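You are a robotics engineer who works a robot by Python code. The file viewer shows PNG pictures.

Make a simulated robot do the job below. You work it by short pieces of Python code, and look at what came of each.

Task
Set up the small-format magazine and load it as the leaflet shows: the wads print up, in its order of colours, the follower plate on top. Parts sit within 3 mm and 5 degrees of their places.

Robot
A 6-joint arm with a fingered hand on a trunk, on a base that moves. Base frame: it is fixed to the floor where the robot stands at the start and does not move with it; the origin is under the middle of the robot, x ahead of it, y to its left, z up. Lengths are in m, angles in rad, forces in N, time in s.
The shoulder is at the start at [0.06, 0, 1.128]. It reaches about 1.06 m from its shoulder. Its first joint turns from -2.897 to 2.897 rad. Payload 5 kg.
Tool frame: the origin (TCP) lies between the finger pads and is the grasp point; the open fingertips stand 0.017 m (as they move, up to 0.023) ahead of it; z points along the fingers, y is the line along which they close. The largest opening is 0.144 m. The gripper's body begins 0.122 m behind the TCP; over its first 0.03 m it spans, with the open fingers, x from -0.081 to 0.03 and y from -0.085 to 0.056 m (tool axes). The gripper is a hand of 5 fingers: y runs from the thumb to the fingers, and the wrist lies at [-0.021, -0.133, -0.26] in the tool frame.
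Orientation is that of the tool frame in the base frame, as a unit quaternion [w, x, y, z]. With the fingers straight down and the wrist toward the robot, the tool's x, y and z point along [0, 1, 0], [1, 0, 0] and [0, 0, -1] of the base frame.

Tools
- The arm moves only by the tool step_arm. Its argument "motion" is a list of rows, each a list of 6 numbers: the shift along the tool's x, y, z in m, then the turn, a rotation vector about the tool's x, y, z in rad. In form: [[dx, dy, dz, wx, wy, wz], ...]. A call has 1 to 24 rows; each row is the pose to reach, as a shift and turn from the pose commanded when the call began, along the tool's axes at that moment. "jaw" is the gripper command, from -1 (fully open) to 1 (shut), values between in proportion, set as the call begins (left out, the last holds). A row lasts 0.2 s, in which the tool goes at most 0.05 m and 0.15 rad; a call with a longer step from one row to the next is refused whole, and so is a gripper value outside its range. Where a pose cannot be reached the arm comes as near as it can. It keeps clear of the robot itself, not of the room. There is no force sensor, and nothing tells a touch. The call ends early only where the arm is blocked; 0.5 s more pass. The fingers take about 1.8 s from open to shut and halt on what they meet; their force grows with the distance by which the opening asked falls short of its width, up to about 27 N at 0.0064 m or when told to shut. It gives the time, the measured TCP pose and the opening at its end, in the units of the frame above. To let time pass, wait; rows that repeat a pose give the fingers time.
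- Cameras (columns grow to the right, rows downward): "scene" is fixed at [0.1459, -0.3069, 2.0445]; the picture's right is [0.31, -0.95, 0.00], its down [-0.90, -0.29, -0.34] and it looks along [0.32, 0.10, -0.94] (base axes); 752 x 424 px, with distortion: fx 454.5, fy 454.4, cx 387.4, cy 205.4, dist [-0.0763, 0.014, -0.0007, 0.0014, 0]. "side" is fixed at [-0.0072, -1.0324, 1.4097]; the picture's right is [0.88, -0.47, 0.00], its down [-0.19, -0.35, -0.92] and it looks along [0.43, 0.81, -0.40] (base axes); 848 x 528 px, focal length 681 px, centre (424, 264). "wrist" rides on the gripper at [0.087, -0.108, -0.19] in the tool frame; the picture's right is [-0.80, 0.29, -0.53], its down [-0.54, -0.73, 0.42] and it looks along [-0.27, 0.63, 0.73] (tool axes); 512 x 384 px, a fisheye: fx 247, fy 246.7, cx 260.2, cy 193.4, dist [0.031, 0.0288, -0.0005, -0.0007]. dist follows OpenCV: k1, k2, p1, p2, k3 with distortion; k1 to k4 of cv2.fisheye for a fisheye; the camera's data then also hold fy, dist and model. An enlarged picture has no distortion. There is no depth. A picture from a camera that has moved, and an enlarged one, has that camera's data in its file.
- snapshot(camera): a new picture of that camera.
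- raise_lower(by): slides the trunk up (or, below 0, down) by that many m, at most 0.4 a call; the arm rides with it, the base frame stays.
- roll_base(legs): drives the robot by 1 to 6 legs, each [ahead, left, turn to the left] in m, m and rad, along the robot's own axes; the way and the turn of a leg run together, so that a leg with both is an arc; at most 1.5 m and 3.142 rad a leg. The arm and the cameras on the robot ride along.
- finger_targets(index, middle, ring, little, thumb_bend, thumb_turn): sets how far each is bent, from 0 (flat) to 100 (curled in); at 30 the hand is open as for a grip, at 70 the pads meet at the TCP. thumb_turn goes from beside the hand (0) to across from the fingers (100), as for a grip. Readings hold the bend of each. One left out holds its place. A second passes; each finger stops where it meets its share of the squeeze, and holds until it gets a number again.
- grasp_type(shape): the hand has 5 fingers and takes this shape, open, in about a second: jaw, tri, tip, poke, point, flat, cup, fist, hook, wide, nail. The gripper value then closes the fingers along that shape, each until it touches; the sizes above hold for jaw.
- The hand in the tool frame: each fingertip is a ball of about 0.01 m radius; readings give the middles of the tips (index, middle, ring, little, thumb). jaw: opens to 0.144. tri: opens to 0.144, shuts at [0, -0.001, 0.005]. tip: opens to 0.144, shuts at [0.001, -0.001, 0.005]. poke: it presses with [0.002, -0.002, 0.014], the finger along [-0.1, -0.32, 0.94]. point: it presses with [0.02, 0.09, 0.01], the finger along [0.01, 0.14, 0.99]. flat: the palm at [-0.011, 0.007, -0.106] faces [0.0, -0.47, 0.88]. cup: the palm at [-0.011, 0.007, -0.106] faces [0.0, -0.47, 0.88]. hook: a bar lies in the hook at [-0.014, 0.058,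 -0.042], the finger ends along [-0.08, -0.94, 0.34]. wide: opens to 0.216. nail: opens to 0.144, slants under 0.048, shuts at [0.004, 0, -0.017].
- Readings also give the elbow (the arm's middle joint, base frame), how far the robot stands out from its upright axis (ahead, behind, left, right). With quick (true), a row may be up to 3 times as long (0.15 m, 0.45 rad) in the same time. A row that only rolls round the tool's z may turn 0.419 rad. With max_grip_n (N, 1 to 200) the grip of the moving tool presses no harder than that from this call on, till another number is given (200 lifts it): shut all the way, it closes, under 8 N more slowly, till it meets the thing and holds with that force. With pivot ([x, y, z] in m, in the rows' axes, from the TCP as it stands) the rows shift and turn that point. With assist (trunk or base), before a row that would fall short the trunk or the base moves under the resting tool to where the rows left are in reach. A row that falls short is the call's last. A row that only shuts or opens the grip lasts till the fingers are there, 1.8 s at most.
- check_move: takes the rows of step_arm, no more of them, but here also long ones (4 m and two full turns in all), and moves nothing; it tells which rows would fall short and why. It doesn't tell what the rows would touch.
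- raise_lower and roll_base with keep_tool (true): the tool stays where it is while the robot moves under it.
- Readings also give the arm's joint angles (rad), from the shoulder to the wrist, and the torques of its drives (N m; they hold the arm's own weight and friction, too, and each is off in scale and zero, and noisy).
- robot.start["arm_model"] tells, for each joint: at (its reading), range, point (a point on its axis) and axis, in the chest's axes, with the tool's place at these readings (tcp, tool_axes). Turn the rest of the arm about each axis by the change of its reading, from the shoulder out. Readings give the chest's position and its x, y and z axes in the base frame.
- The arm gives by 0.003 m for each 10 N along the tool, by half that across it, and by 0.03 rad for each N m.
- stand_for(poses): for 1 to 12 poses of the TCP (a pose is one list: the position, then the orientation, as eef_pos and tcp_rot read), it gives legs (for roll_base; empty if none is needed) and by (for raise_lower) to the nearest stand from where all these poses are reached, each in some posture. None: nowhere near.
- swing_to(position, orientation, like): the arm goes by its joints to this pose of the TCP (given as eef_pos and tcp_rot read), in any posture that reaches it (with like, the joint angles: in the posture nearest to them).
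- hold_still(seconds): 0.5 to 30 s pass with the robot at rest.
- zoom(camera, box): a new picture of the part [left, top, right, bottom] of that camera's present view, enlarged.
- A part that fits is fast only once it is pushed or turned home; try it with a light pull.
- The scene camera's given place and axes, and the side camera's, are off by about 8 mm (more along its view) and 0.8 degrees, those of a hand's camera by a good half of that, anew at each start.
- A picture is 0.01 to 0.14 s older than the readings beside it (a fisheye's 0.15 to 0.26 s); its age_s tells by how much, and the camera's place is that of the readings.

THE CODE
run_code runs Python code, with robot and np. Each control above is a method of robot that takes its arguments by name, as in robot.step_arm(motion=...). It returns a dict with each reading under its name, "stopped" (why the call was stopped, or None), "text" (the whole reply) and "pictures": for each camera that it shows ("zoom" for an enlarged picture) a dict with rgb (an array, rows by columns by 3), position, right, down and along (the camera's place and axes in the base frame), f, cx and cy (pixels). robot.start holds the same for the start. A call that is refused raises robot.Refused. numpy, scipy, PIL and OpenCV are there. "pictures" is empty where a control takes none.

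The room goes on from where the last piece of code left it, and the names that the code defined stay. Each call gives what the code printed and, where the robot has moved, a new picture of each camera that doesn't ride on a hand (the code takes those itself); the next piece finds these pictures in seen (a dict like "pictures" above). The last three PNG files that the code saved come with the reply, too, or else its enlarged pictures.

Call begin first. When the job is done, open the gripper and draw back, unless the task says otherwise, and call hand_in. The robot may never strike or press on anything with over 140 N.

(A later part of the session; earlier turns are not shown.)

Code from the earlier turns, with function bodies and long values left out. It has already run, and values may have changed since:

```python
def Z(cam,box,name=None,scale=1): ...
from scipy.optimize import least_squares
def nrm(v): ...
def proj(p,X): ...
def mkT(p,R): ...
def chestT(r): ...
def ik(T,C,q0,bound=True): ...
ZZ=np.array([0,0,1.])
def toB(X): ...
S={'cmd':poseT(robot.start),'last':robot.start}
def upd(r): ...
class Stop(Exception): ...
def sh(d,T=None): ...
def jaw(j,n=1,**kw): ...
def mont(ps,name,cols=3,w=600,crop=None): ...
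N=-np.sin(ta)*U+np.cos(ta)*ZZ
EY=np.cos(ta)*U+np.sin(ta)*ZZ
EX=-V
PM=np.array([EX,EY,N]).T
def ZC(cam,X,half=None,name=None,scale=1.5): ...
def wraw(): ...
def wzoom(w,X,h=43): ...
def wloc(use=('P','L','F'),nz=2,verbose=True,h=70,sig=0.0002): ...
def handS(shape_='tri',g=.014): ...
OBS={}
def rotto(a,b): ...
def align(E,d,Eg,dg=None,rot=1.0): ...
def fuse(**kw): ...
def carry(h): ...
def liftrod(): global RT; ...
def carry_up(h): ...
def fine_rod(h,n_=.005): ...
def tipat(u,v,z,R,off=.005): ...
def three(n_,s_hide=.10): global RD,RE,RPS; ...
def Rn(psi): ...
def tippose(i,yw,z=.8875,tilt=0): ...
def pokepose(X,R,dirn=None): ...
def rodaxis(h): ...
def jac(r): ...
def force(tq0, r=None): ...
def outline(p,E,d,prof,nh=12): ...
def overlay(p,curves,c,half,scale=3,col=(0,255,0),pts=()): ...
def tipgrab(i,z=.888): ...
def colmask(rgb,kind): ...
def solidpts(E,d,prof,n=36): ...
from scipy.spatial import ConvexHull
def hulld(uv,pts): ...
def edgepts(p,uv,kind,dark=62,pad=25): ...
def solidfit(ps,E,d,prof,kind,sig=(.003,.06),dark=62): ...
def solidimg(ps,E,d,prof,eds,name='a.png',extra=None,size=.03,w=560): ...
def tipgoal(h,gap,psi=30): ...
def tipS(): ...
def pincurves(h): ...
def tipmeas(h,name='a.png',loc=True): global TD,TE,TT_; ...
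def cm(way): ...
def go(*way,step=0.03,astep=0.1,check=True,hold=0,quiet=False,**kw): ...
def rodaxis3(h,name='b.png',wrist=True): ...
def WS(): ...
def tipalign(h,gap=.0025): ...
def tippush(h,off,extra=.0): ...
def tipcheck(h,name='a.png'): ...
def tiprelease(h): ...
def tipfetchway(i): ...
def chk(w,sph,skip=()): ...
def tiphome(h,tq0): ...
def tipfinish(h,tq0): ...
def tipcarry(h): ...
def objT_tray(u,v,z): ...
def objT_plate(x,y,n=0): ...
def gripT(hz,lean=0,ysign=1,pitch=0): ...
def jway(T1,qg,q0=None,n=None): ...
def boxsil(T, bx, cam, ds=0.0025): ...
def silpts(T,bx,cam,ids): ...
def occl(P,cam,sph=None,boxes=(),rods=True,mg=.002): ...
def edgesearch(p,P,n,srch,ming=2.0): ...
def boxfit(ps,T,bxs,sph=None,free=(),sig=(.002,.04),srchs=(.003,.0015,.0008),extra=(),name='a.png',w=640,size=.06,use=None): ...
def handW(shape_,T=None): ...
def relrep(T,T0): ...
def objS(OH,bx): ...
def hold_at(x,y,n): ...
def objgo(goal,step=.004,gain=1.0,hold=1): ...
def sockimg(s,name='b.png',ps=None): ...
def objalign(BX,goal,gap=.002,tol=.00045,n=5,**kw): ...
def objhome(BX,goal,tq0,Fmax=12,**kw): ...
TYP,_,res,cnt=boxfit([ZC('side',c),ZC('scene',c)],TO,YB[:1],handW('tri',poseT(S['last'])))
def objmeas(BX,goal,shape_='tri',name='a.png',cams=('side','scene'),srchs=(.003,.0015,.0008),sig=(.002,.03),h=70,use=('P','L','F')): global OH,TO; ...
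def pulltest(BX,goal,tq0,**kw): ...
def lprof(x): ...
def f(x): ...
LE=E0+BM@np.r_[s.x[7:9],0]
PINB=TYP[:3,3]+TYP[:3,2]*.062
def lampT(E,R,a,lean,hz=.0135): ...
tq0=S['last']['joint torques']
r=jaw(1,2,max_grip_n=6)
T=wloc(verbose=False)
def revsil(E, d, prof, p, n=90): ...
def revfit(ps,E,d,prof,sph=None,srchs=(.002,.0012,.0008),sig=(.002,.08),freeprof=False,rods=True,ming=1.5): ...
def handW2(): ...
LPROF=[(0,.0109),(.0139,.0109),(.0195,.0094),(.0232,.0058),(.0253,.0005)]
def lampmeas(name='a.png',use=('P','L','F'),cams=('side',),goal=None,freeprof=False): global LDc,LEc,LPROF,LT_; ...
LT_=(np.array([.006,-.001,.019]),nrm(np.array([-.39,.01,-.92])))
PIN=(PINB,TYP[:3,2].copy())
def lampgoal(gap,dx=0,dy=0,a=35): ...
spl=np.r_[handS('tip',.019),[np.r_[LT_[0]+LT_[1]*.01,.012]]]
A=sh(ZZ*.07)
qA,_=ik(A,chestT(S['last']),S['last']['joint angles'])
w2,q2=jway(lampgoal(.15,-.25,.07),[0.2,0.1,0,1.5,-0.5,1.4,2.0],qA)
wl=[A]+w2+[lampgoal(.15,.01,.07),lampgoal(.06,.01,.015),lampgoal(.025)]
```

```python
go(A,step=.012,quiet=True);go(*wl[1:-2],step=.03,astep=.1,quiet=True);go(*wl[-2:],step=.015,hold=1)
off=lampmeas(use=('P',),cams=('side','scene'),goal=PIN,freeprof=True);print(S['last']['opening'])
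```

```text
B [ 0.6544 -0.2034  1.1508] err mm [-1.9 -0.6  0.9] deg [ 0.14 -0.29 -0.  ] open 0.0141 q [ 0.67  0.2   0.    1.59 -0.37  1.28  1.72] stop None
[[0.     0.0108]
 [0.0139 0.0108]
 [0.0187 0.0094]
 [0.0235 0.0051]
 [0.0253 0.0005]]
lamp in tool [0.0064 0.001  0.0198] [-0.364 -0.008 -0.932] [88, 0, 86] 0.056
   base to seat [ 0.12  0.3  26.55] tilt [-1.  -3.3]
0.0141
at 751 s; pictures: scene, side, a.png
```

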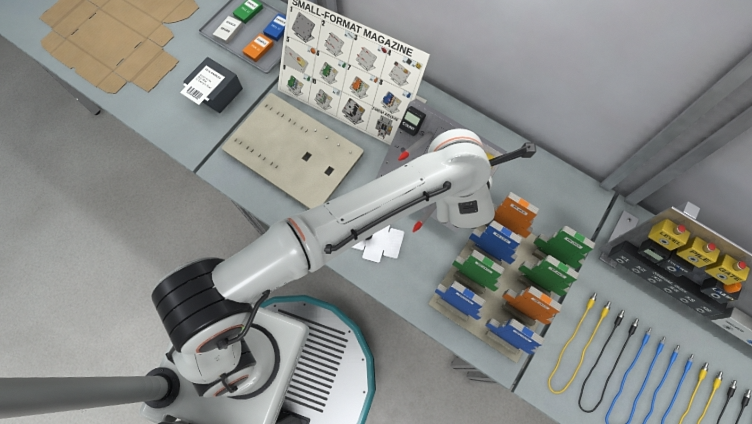

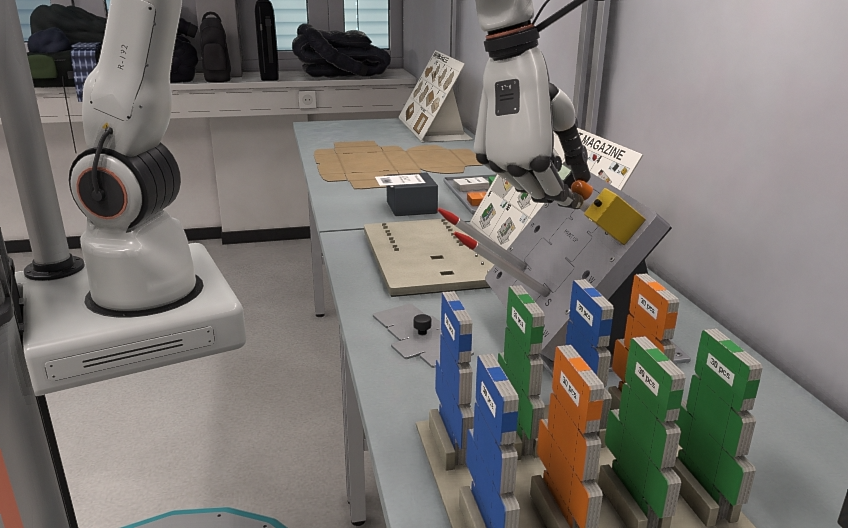

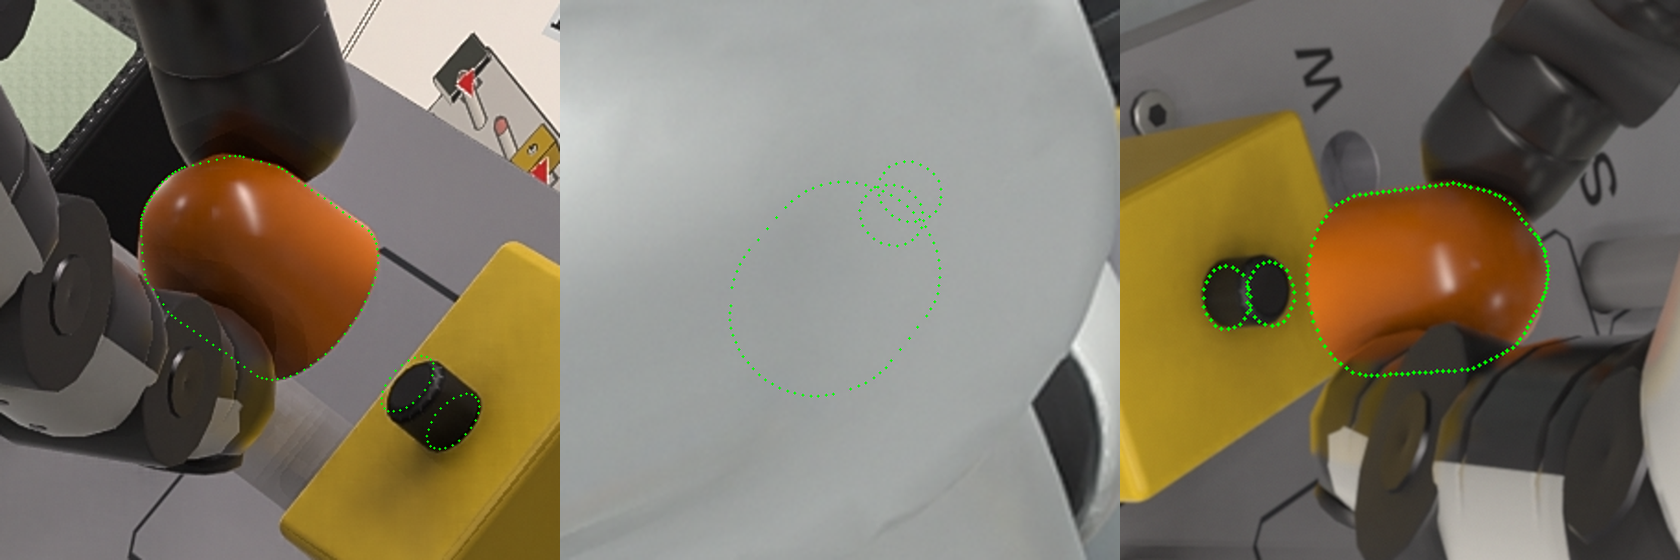

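```python
LPROF=[(0,.0108),(.0139,.0108),(.0187,.0094),(.0235,.0051),(.0253,.0005)]
pp=[S['ops'][0],S['ops'][2]]
PPROF=[(0,.0044),(.0068,.0044),(.0078,.0036)]
Ep,dp,pr,eds,res=revfit(pp,PINB,TYP[:3,2],PPROF,None,sig=(.002,.003),freeprof=True,rods=False);print(((Ep-PINB)@PM*1000).round(2),np.round(pr,4),res)
solidimg(pp,Ep,dp,pr,eds,'b.png',size=.012)
PIN=(Ep,dp);PINH=pr[-1][0]
def lampalign(gap):
    for k in range(5):
        go(align(LEc,LDc,PIN[0]+PIN[1]*gap,PIN[1],rot=.7),step=.003,astep=.02,hold=1,quiet=True)
        off=lampmeas(use=('P',),goal=PIN)
        if np.hypot(*off[:2])<.0006 and k>0: return off
    raise Stop('not aligned')
off=lampalign(PINH+.003)
```

```text
[ 0.56 -0.09  0.45] [[0.     0.0043]
 [0.0067 0.0043]
 [0.0076 0.0037]] 0.026478195110125637
lamp in tool [0.0066 0.0007 0.0199] [-0.378  0.019 -0.926] [75, 87] 0.087
   base to seat [-0.37 -0.38 10.83] tilt [-0.3 -3. ]
lamp in tool [0.0068 0.0009 0.0195] [-0.376 -0.005 -0.926] [67, 86] 0.06
   base to seat [ 1.08  0.18 10.42] tilt [-0.9  0.6]
lamp in tool [0.0066 0.0008 0.0196] [-0.364 -0.    -0.931] [68, 86] 0.085
   base to seat [-0.08 -0.13 11.5 ] tilt [0.5 0.4]
at 756 s; pictures: scene, side, b.png, a.png
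```

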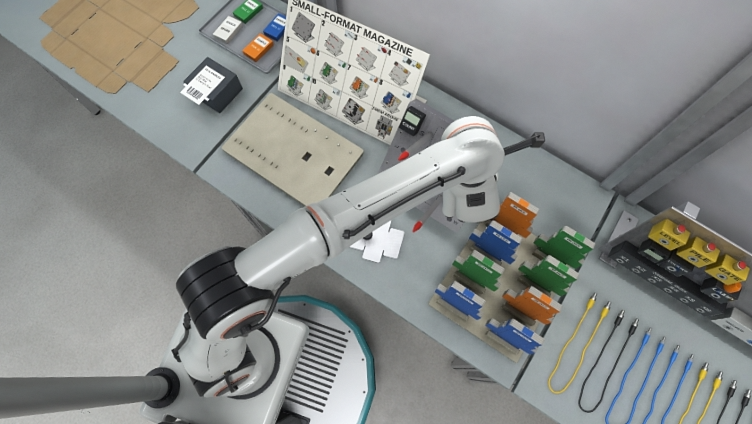

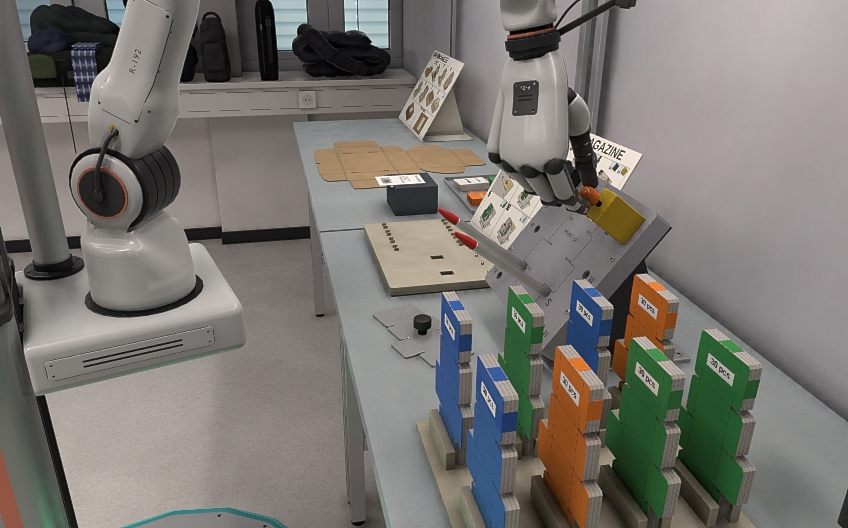

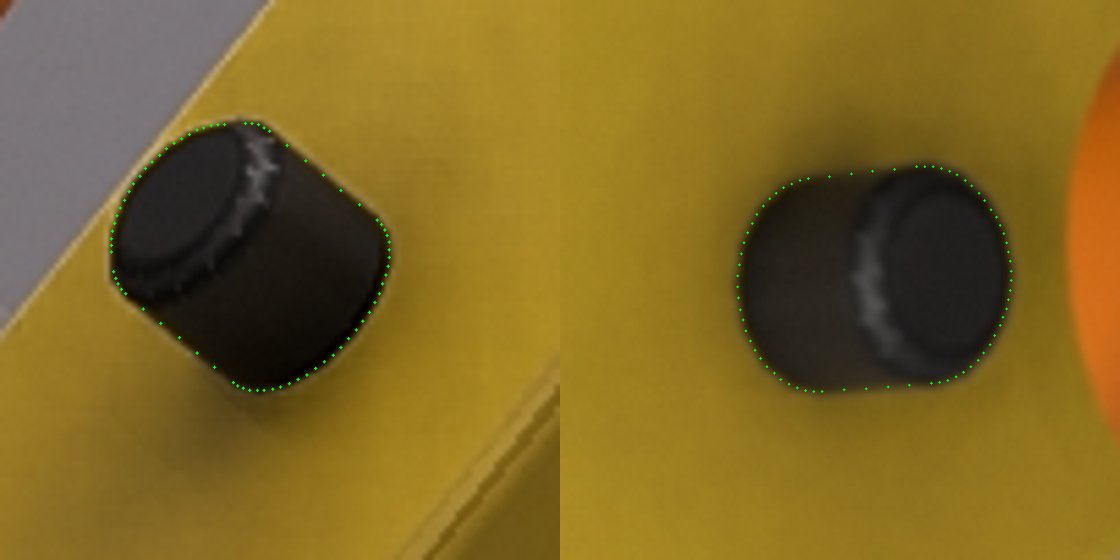

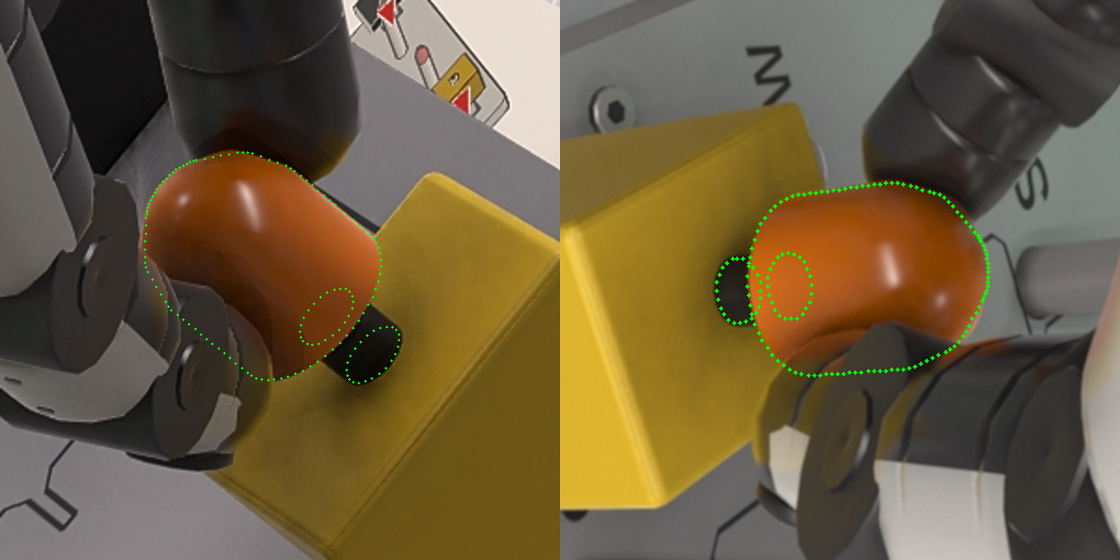

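```python
tq0=S['last']['joint torques']
go(sh(-PIN[1]*(off[2]-PINH-.001)),step=.0012,hold=1,quiet=True);off=lampmeas('b.png',use=('P',),goal=PIN)
go(sh(-PIN[1]*(off[2]-PINH+.003)-PM@np.r_[off[:2]*.6,0]),step=.001,hold=1,quiet=True);print('F',(force(tq0)@PM).round(1));off=lampmeas(use=('P',),goal=PIN)
```

```text
lamp in tool [0.0067 0.0012 0.0197] [-0.371 -0.024 -0.928] [68, 87] 0.08
   base to seat [-0.13 -0.03  8.97] tilt [-0.7  1.3]
F [-1.   0.3  1.2]
lamp in tool [0.0073 0.001  0.0191] [-0.399 -0.022 -0.917] [65, 89] 0.098
   base to seat [ 0.02 -0.32  4.14] tilt [-2.1  0.2]
at 760 s; pictures: scene, side, b.png, a.png
```

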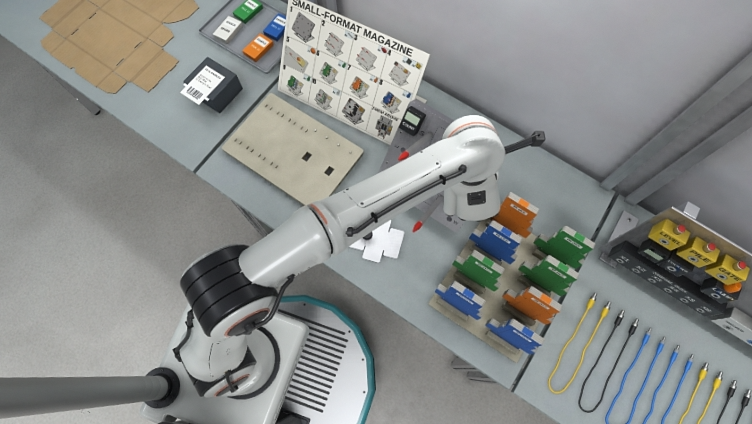

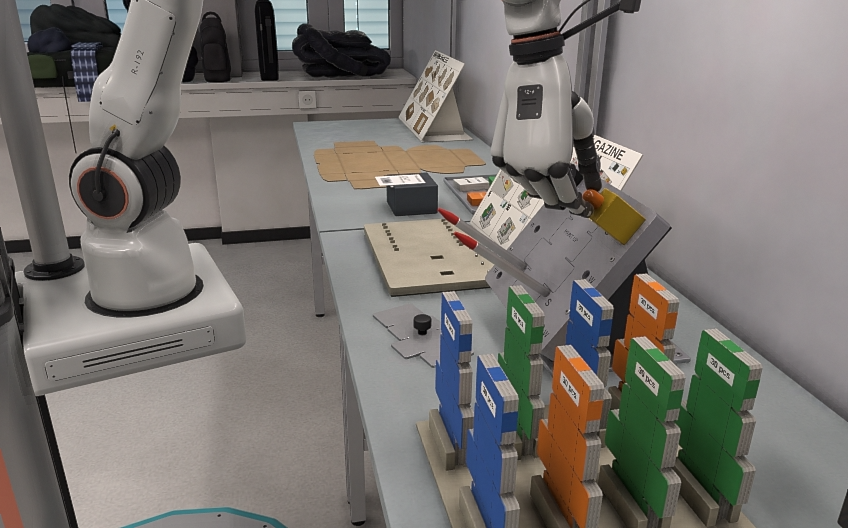

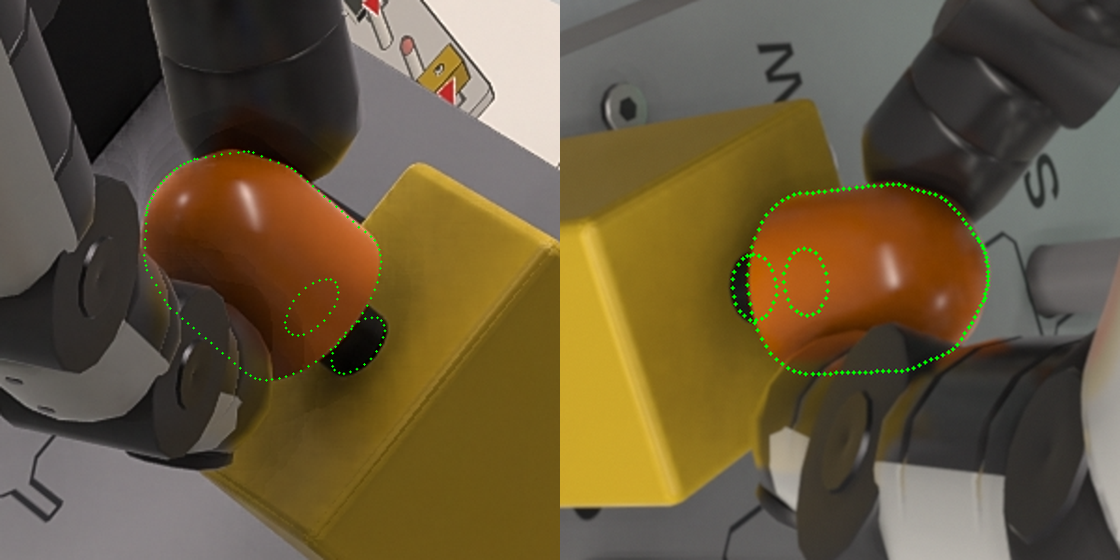

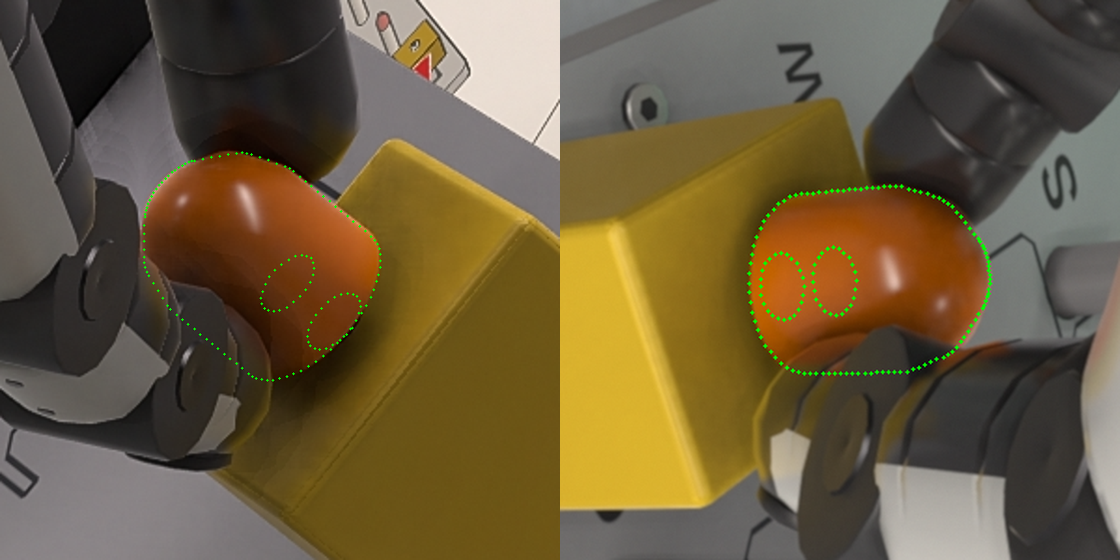

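```python
go(sh(-PIN[1]*.002),step=.001,hold=1,quiet=True);print('F',(force(tq0)@PM).round(1));off=lampmeas(use=('P',),goal=PIN)
jaw(1,2,max_grip_n=10)
for k in range(4):
    go(sh(-PIN[1]*.002),step=.001,hold=1,quiet=True);F=force(tq0)@PM;print('F',F.round(1),S['last']['opening']);off=lampmeas(use=('P',),goal=PIN)
    if F[2]<-9: break
```

```text
F [-0.4 -0.7  0.9]
lamp in tool [0.0069 0.0008 0.0194] [-0.38  -0.005 -0.925] [64, 87] 0.077
   base to seat [ 0.08 -0.21  2.2 ] tilt [-0.5  0. ]
F [-0.1 -0.8  0.3] 0.0161
lamp in tool [0.0065 0.0011 0.0191] [-0.367 -0.004 -0.93 ] [67, 88] 0.09
   base to seat [ 0.44 -0.29  0.46] tilt [0.2 0.4]
F [ 0.8 -0.8 -1.6] 0.0155
lamp in tool [0.0063 0.0012 0.0191] [-0.341 -0.02  -0.94 ] [66, 86] 0.112
   base to seat [ 0.39 -0.5   0.13] tilt [0.9 2.1]
F [ 0.3  0.2 -2.9] 0.0161
lamp in tool [0.0062 0.0013 0.0192] [-0.363  0.008 -0.932] [67, 88] 0.093
   base to seat [ 0.43 -0.24  0.21] tilt [0.7 0.1]
F [ 1.3 -0.3 -6.6] 0.0164
lamp in tool [0.006  0.0013 0.0191] [-0.354  0.001 -0.935] [68, 87] 0.084
   base to seat [ 0.55 -0.29  0.25] tilt [0.9 0.7]
at 767 s; pictures: scene, side, a.png
```

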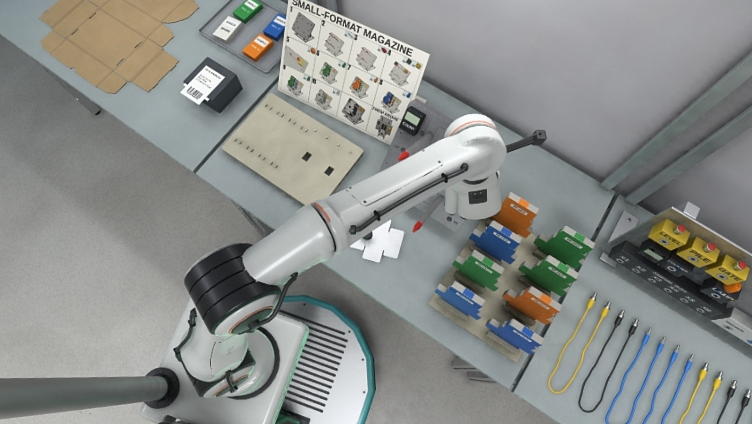

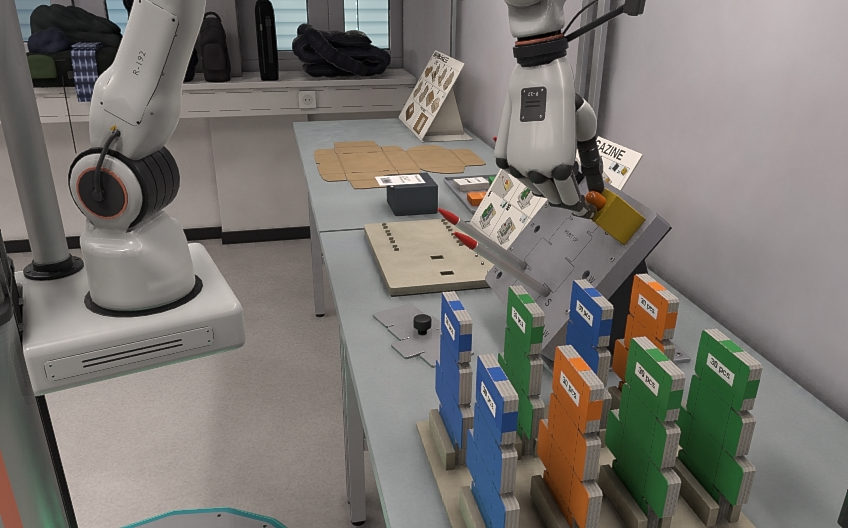

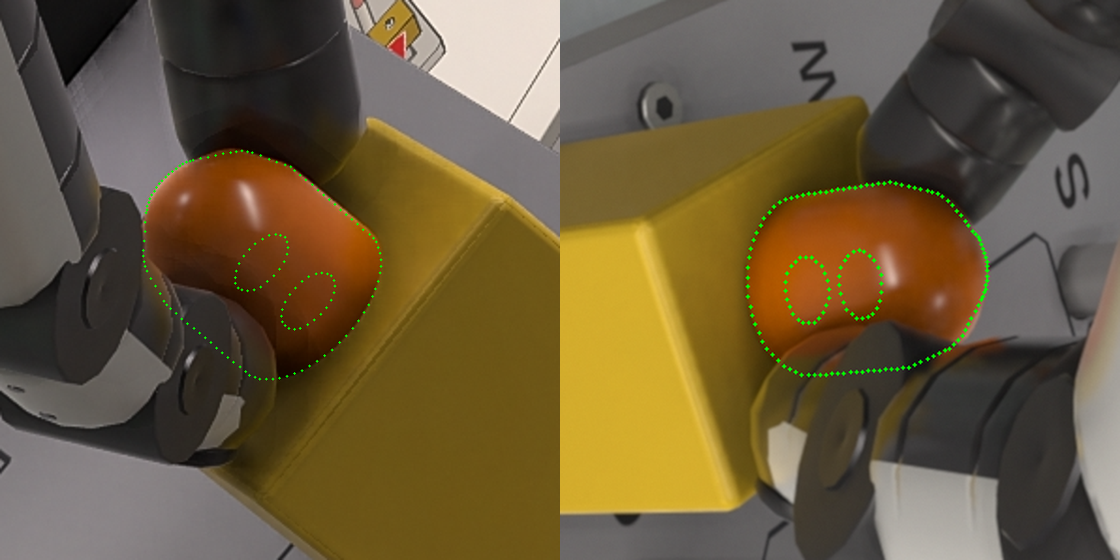

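```python
for st in (.003,.0015,.0015,.0015,.0015):
    go(sh(PIN[1]*st),step=.001,hold=1,quiet=True);F=force(tq0)@PM;print('F',F.round(1),S['last']['opening']);off=lampmeas(use=('P',),goal=PIN)
    if F[2]>4.5 or off[2]>.0015 or LT_[0][2]>.0205: break
```

```text
F [-0.5 -1.1 -2.4] 0.0165
lamp in tool [0.0064 0.0013 0.0193] [-0.357 -0.004 -0.934] [71, 87] 0.12
   base to seat [ 0.27 -0.43  0.13] tilt [0.5 0.8]
F [ 0.1 -0.8 -0.5] 0.0149
lamp in tool [0.0068 0.0008 0.0192] [-0.387  0.045 -0.921] [66, 85] 0.082
   base to seat [-0.08  0.05  0.32] tilt [ 0.7 -2.6]
F [ 0.5 -1.   1.1] 0.0167
lamp in tool [0.0069 0.0007 0.019 ] [-0.395  0.055 -0.917] [68, 84] 0.096
   base to seat [-0.11  0.11  0.39] tilt [ 0.6 -3.4]
F [ 0.4 -0.5  1.7] 0.0167
lamp in tool [0.0068 0.0008 0.0188] [-0.378  0.023 -0.925] [68, 89] 0.11
   base to seat [0.16 0.01 1.77] tilt [ 0.5 -1.2]
at 772 s; pictures: scene, side, a.png
```

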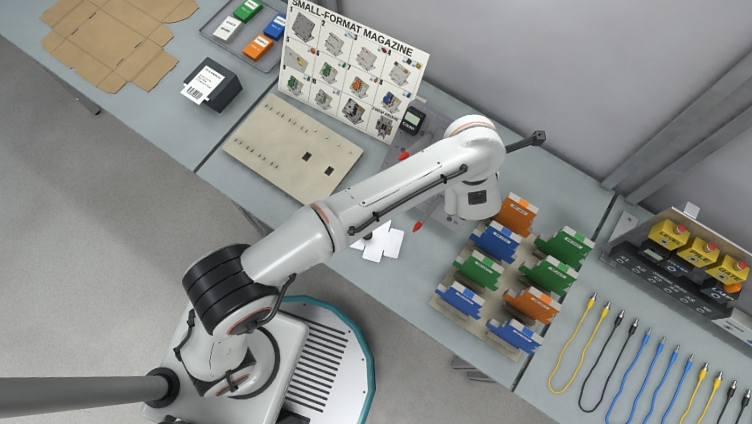

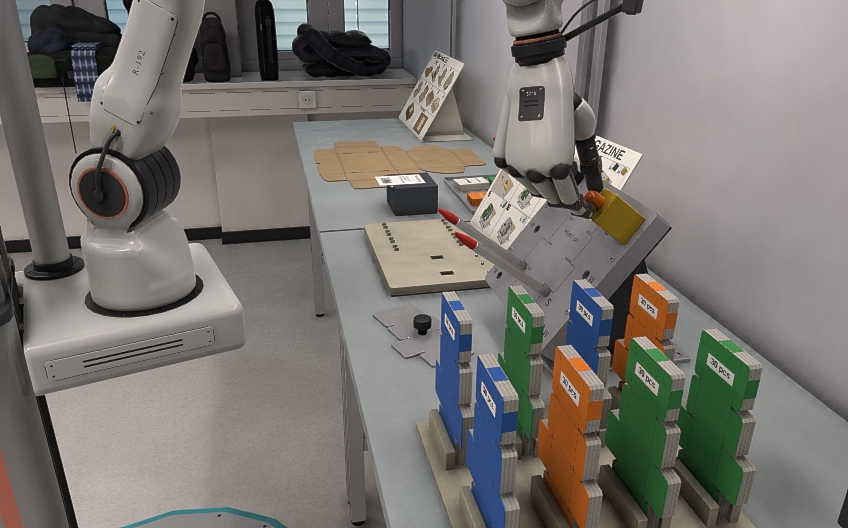

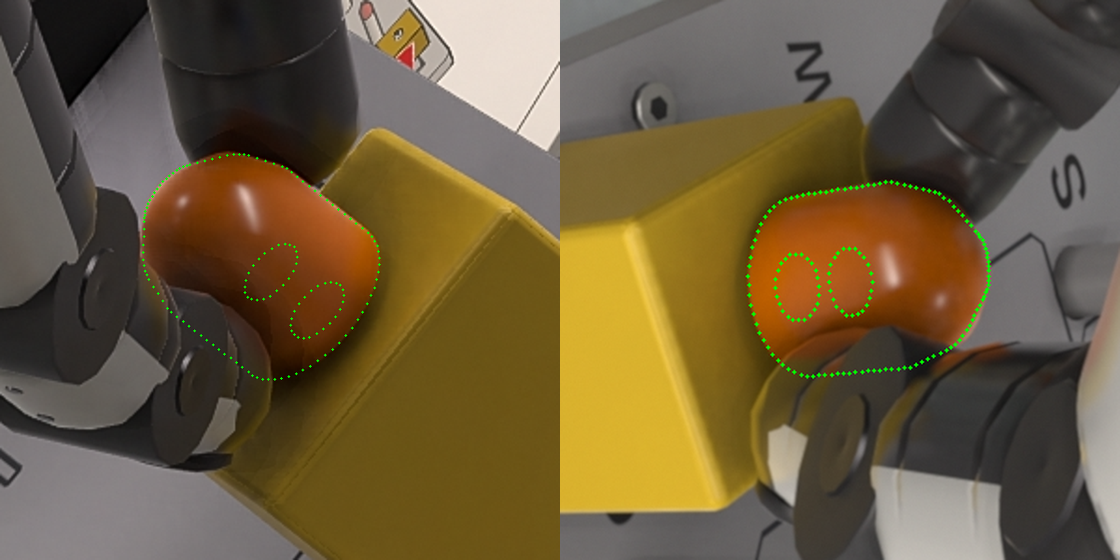

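```python
go(sh(-PIN[1]*.004),step=.001,hold=1,quiet=True);F=force(tq0)@PM;print('F',F.round(1),S['last']['opening']);off=lampmeas('b.png',use=('P',),goal=PIN)
ps=[Z('scene',b) for b in ([276,38,326,80],[312,22,362,64],[344,36,394,78],[374,50,424,92])]
mont(ps,'a.png',2,900,crop=(60,0,700,420))
```

```text
F [-0.3  0.2 -1.7] 0.0152
lamp in tool [0.0065 0.0009 0.019 ] [-0.408  0.057 -0.911] [66, 86] 0.095
   base to seat [0.28 0.15 0.54] tilt [-0.1 -3.9]
at 774 s; pictures: scene, side, b.png, a.png
```

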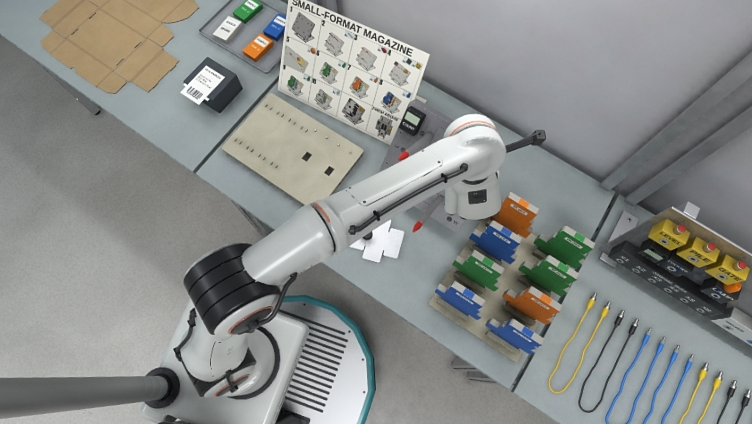

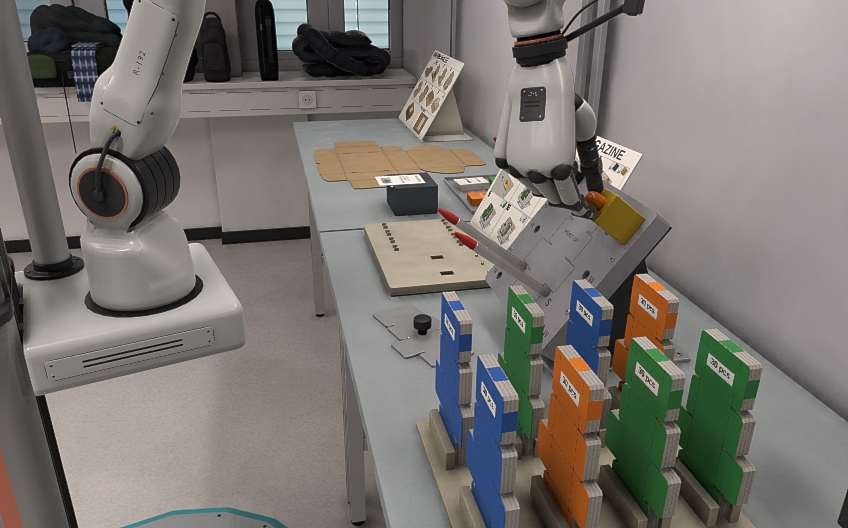

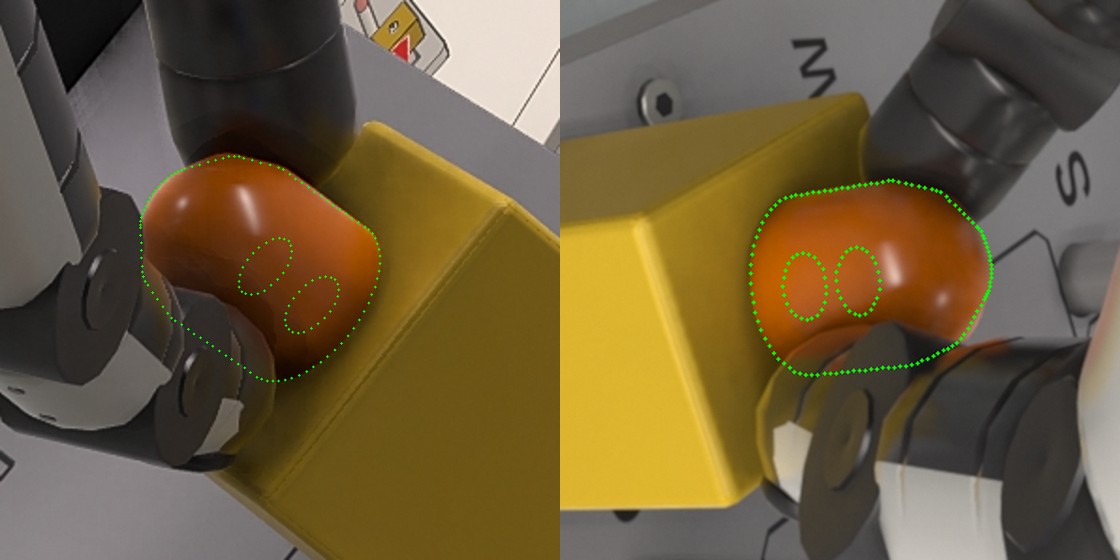

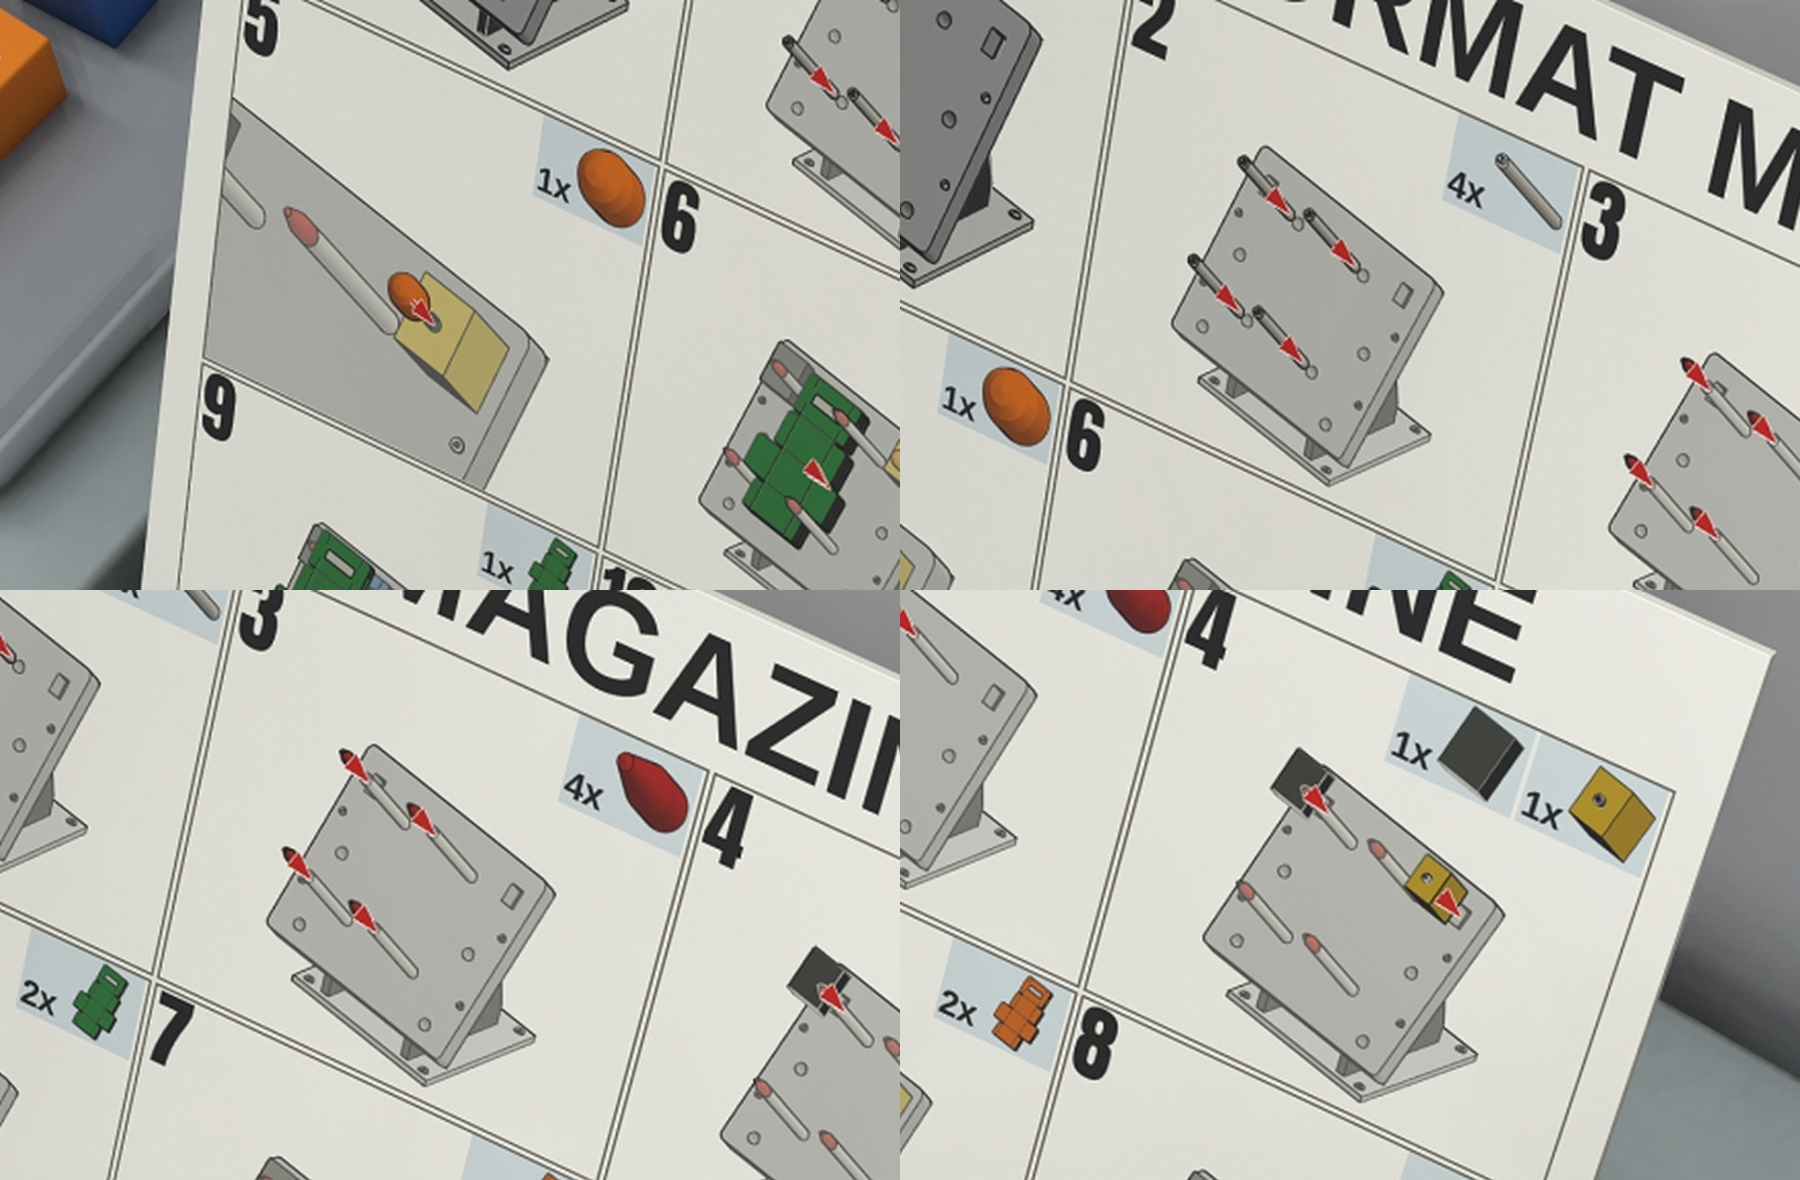

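```python
go(sh(-PIN[1]*.0015+EY*.0006),step=.001,hold=1,quiet=True);F=force(tq0)@PM;print('F',F.round(1));off=lampmeas('b.png',use=('P',),goal=PIN)
RL=S['cmd'].copy()
jaw(.5,2);go(sh(PIN[1]*.036+EX*.004),step=.006,hold=1,quiet=True)
def lampcheck(name='a.png',cams=('side',),wrist=True):
    ps=[ZC(k,PIN[0]+N*.01) for k in cams]
    if wrist: wloc(use=('P',),verbose=False);ps.append(wzoom(S['w'],PIN[0]+N*.008,43))
    E,d,pr,eds,res=revfit(ps,PIN[0],PIN[1],LPROF,handW2() if wrist else None,rods=False)
    print('lamp base to seat',((E-PIN[0])@PM*1000).round(2),'tilt',np.degrees(((d-PIN[1])@PM)[:2]).round(1),[len(e[1]) for e in eds],round(res,3))
    solidimg(ps,E,d,pr,eds,name,size=.025,w=700)
lampcheck()
```

```text
F [-1.  -0.  -4.3]
lamp in tool [0.0063 0.0009 0.0186] [-0.385  0.03  -0.922] [65, 88] 0.096
   base to seat [-0.02 -0.25  0.33] tilt [ 0.2 -1.7]
lamp base to seat [-0.05 -0.19 -0.02] tilt [-0.3 -0.3] [137, 133] 0.104
at 779 s; pictures: scene, side, b.png, a.png
```

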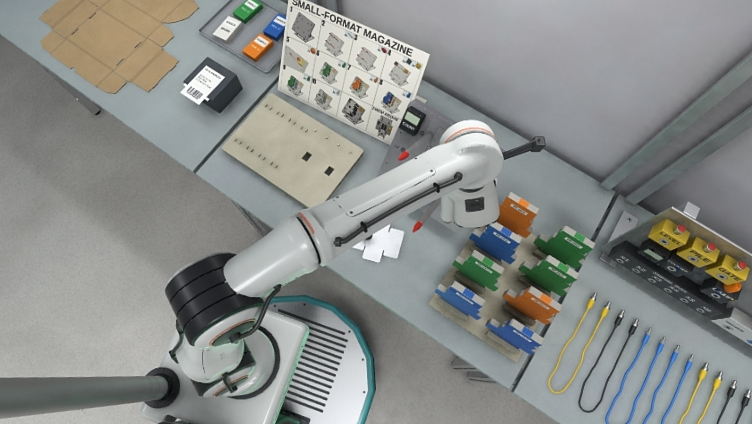

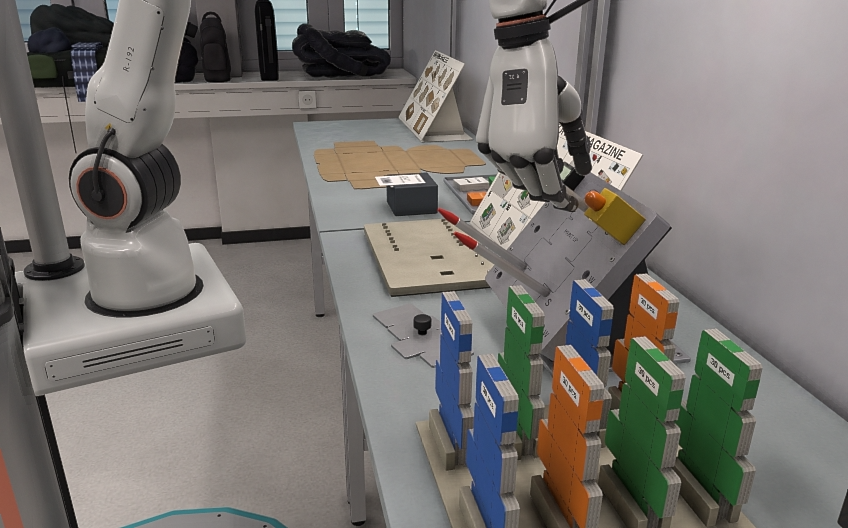

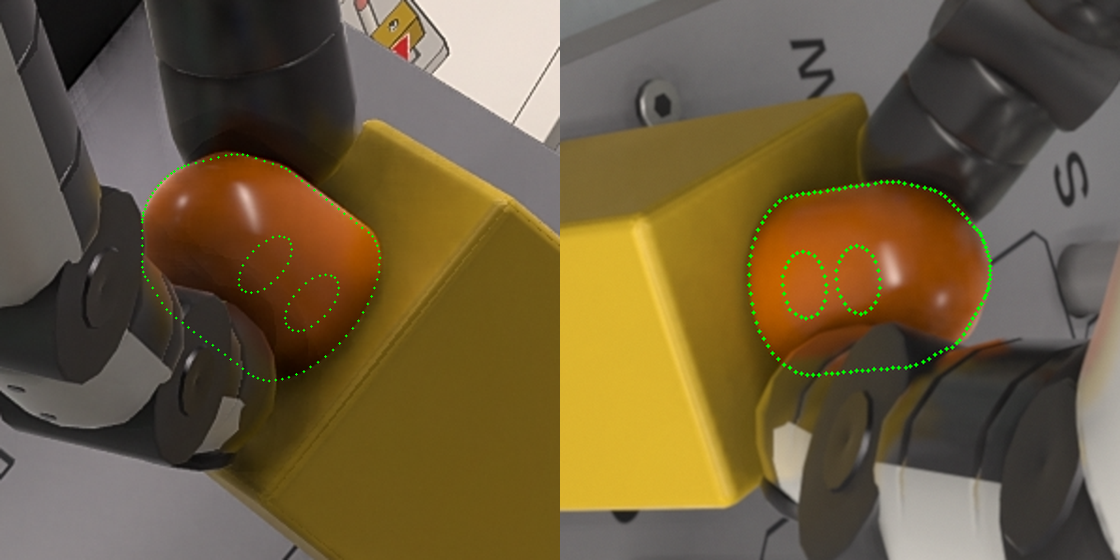

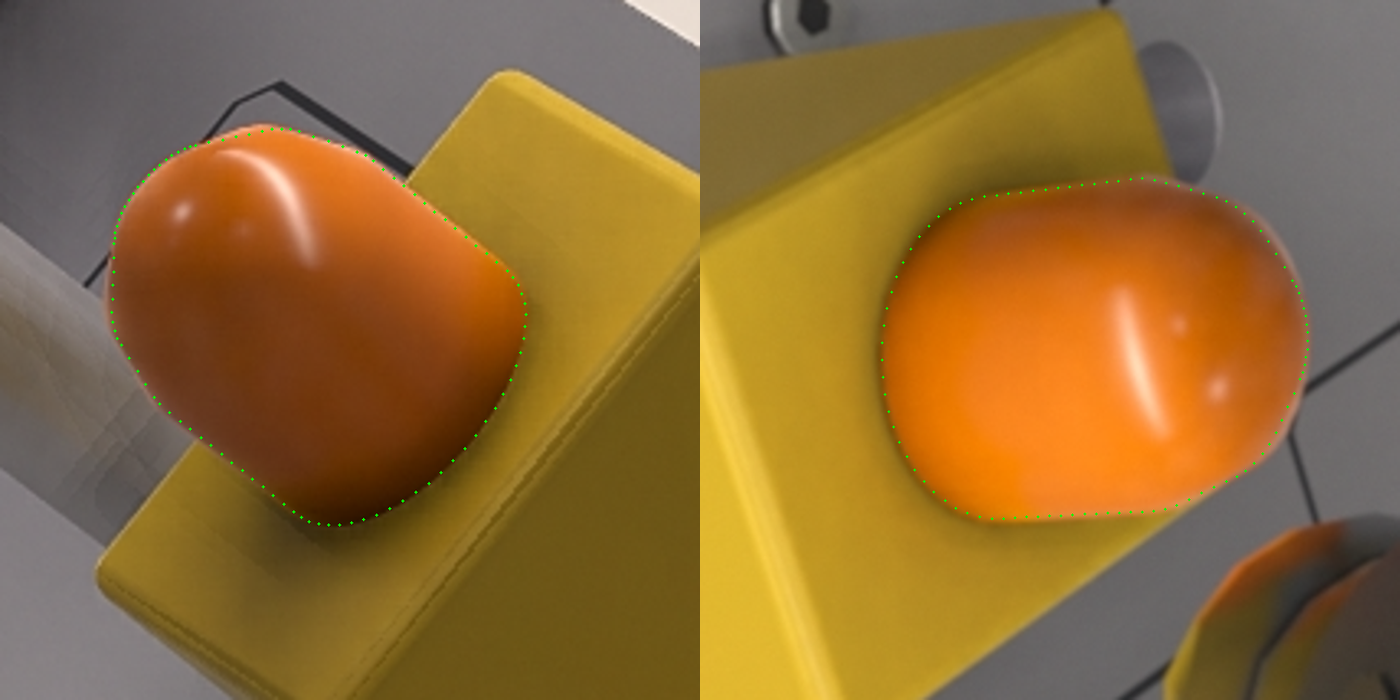

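```python
r=jaw(1,2,max_grip_n=20);ft=np.array(r['fingertips']);pm=(ft[0]+ft[4])/2;print(ft[0],ft[4])
T=fuse(use=('P',));R_=S['cmd'][:3,:3]
go(mkT(PIN[0]+PIN[1]*.037-R_@pm,R_),step=.003,hold=1,quiet=True);tq0=S['last']['joint torques']
T=wloc(use=('P',));print(((T[:3,3]+T[:3,:3]@pm-PIN[0])@PM*1000).round(1))
for k in range(8):
    go(sh(-PIN[1]*(.004 if k==0 else .002)),step=.001,hold=1,quiet=True);F=force(tq0)@PM;r=S['last'];print('F',F.round(1),r['opening'],r['fingertips'][0],r['fingertips'][4])
    if F[2]<-15 or r['opening']>.008: break
p1=ZC('side',PIN[0]+N*.02);w,_=wraw();mont([p1,wzoom(w,PIN[0]+N*.02,43)],'b.png',2,700)
go(sh(PIN[1]*.028),step=.004,hold=1,quiet=True);jaw(.52,2);lampcheck()
```

```text
[0.003  0.0072 0.0062] [-0.0004 -0.0097  0.0038]
wloc n=9 res=0.06 true B [ 0.6509 -0.2069  1.1559] true-cmd mm [-2.5  0.3  1.3] deg [-0.2  -0.21 -0.32]
wloc n=9 res=0.05 true B [ 0.6584 -0.2041  1.1459] true-cmd mm [ 0.8  0.1 -0.8] deg [ 0.03 -0.04 -0.07]
[-0.1 -0.  35.9]
F [ 0.6  0.6 -4.1] 0.0 [0.0059, 0.006, 0.006] [0.001, -0.0077, 0.0038]
F [-1.9 -0.1 -4.8] 0.0 [0.0022, 0.0063, 0.0058] [-0.0012, -0.0094, 0.0035]
F [-2.8  1.  -9.4] 0.0 [0.0022, 0.0063, 0.0058] [-0.0012, -0.0094, 0.0035]
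F [ -2.6   0.9 -11.5] 0.0 [0.0022, 0.0063, 0.0058] [-0.0012, -0.0094, 0.0035]
F [ -0.7   1.4 -16.7] 0.0 [0.0022, 0.0063, 0.0058] [-0.0021, -0.0102, 0.0038]
lamp base to seat [-0.1  -0.04 -0.11] tilt [-0.4  0.4] [137, 137] 0.097
at 793 s; pictures: scene, side, b.png, a.png
```

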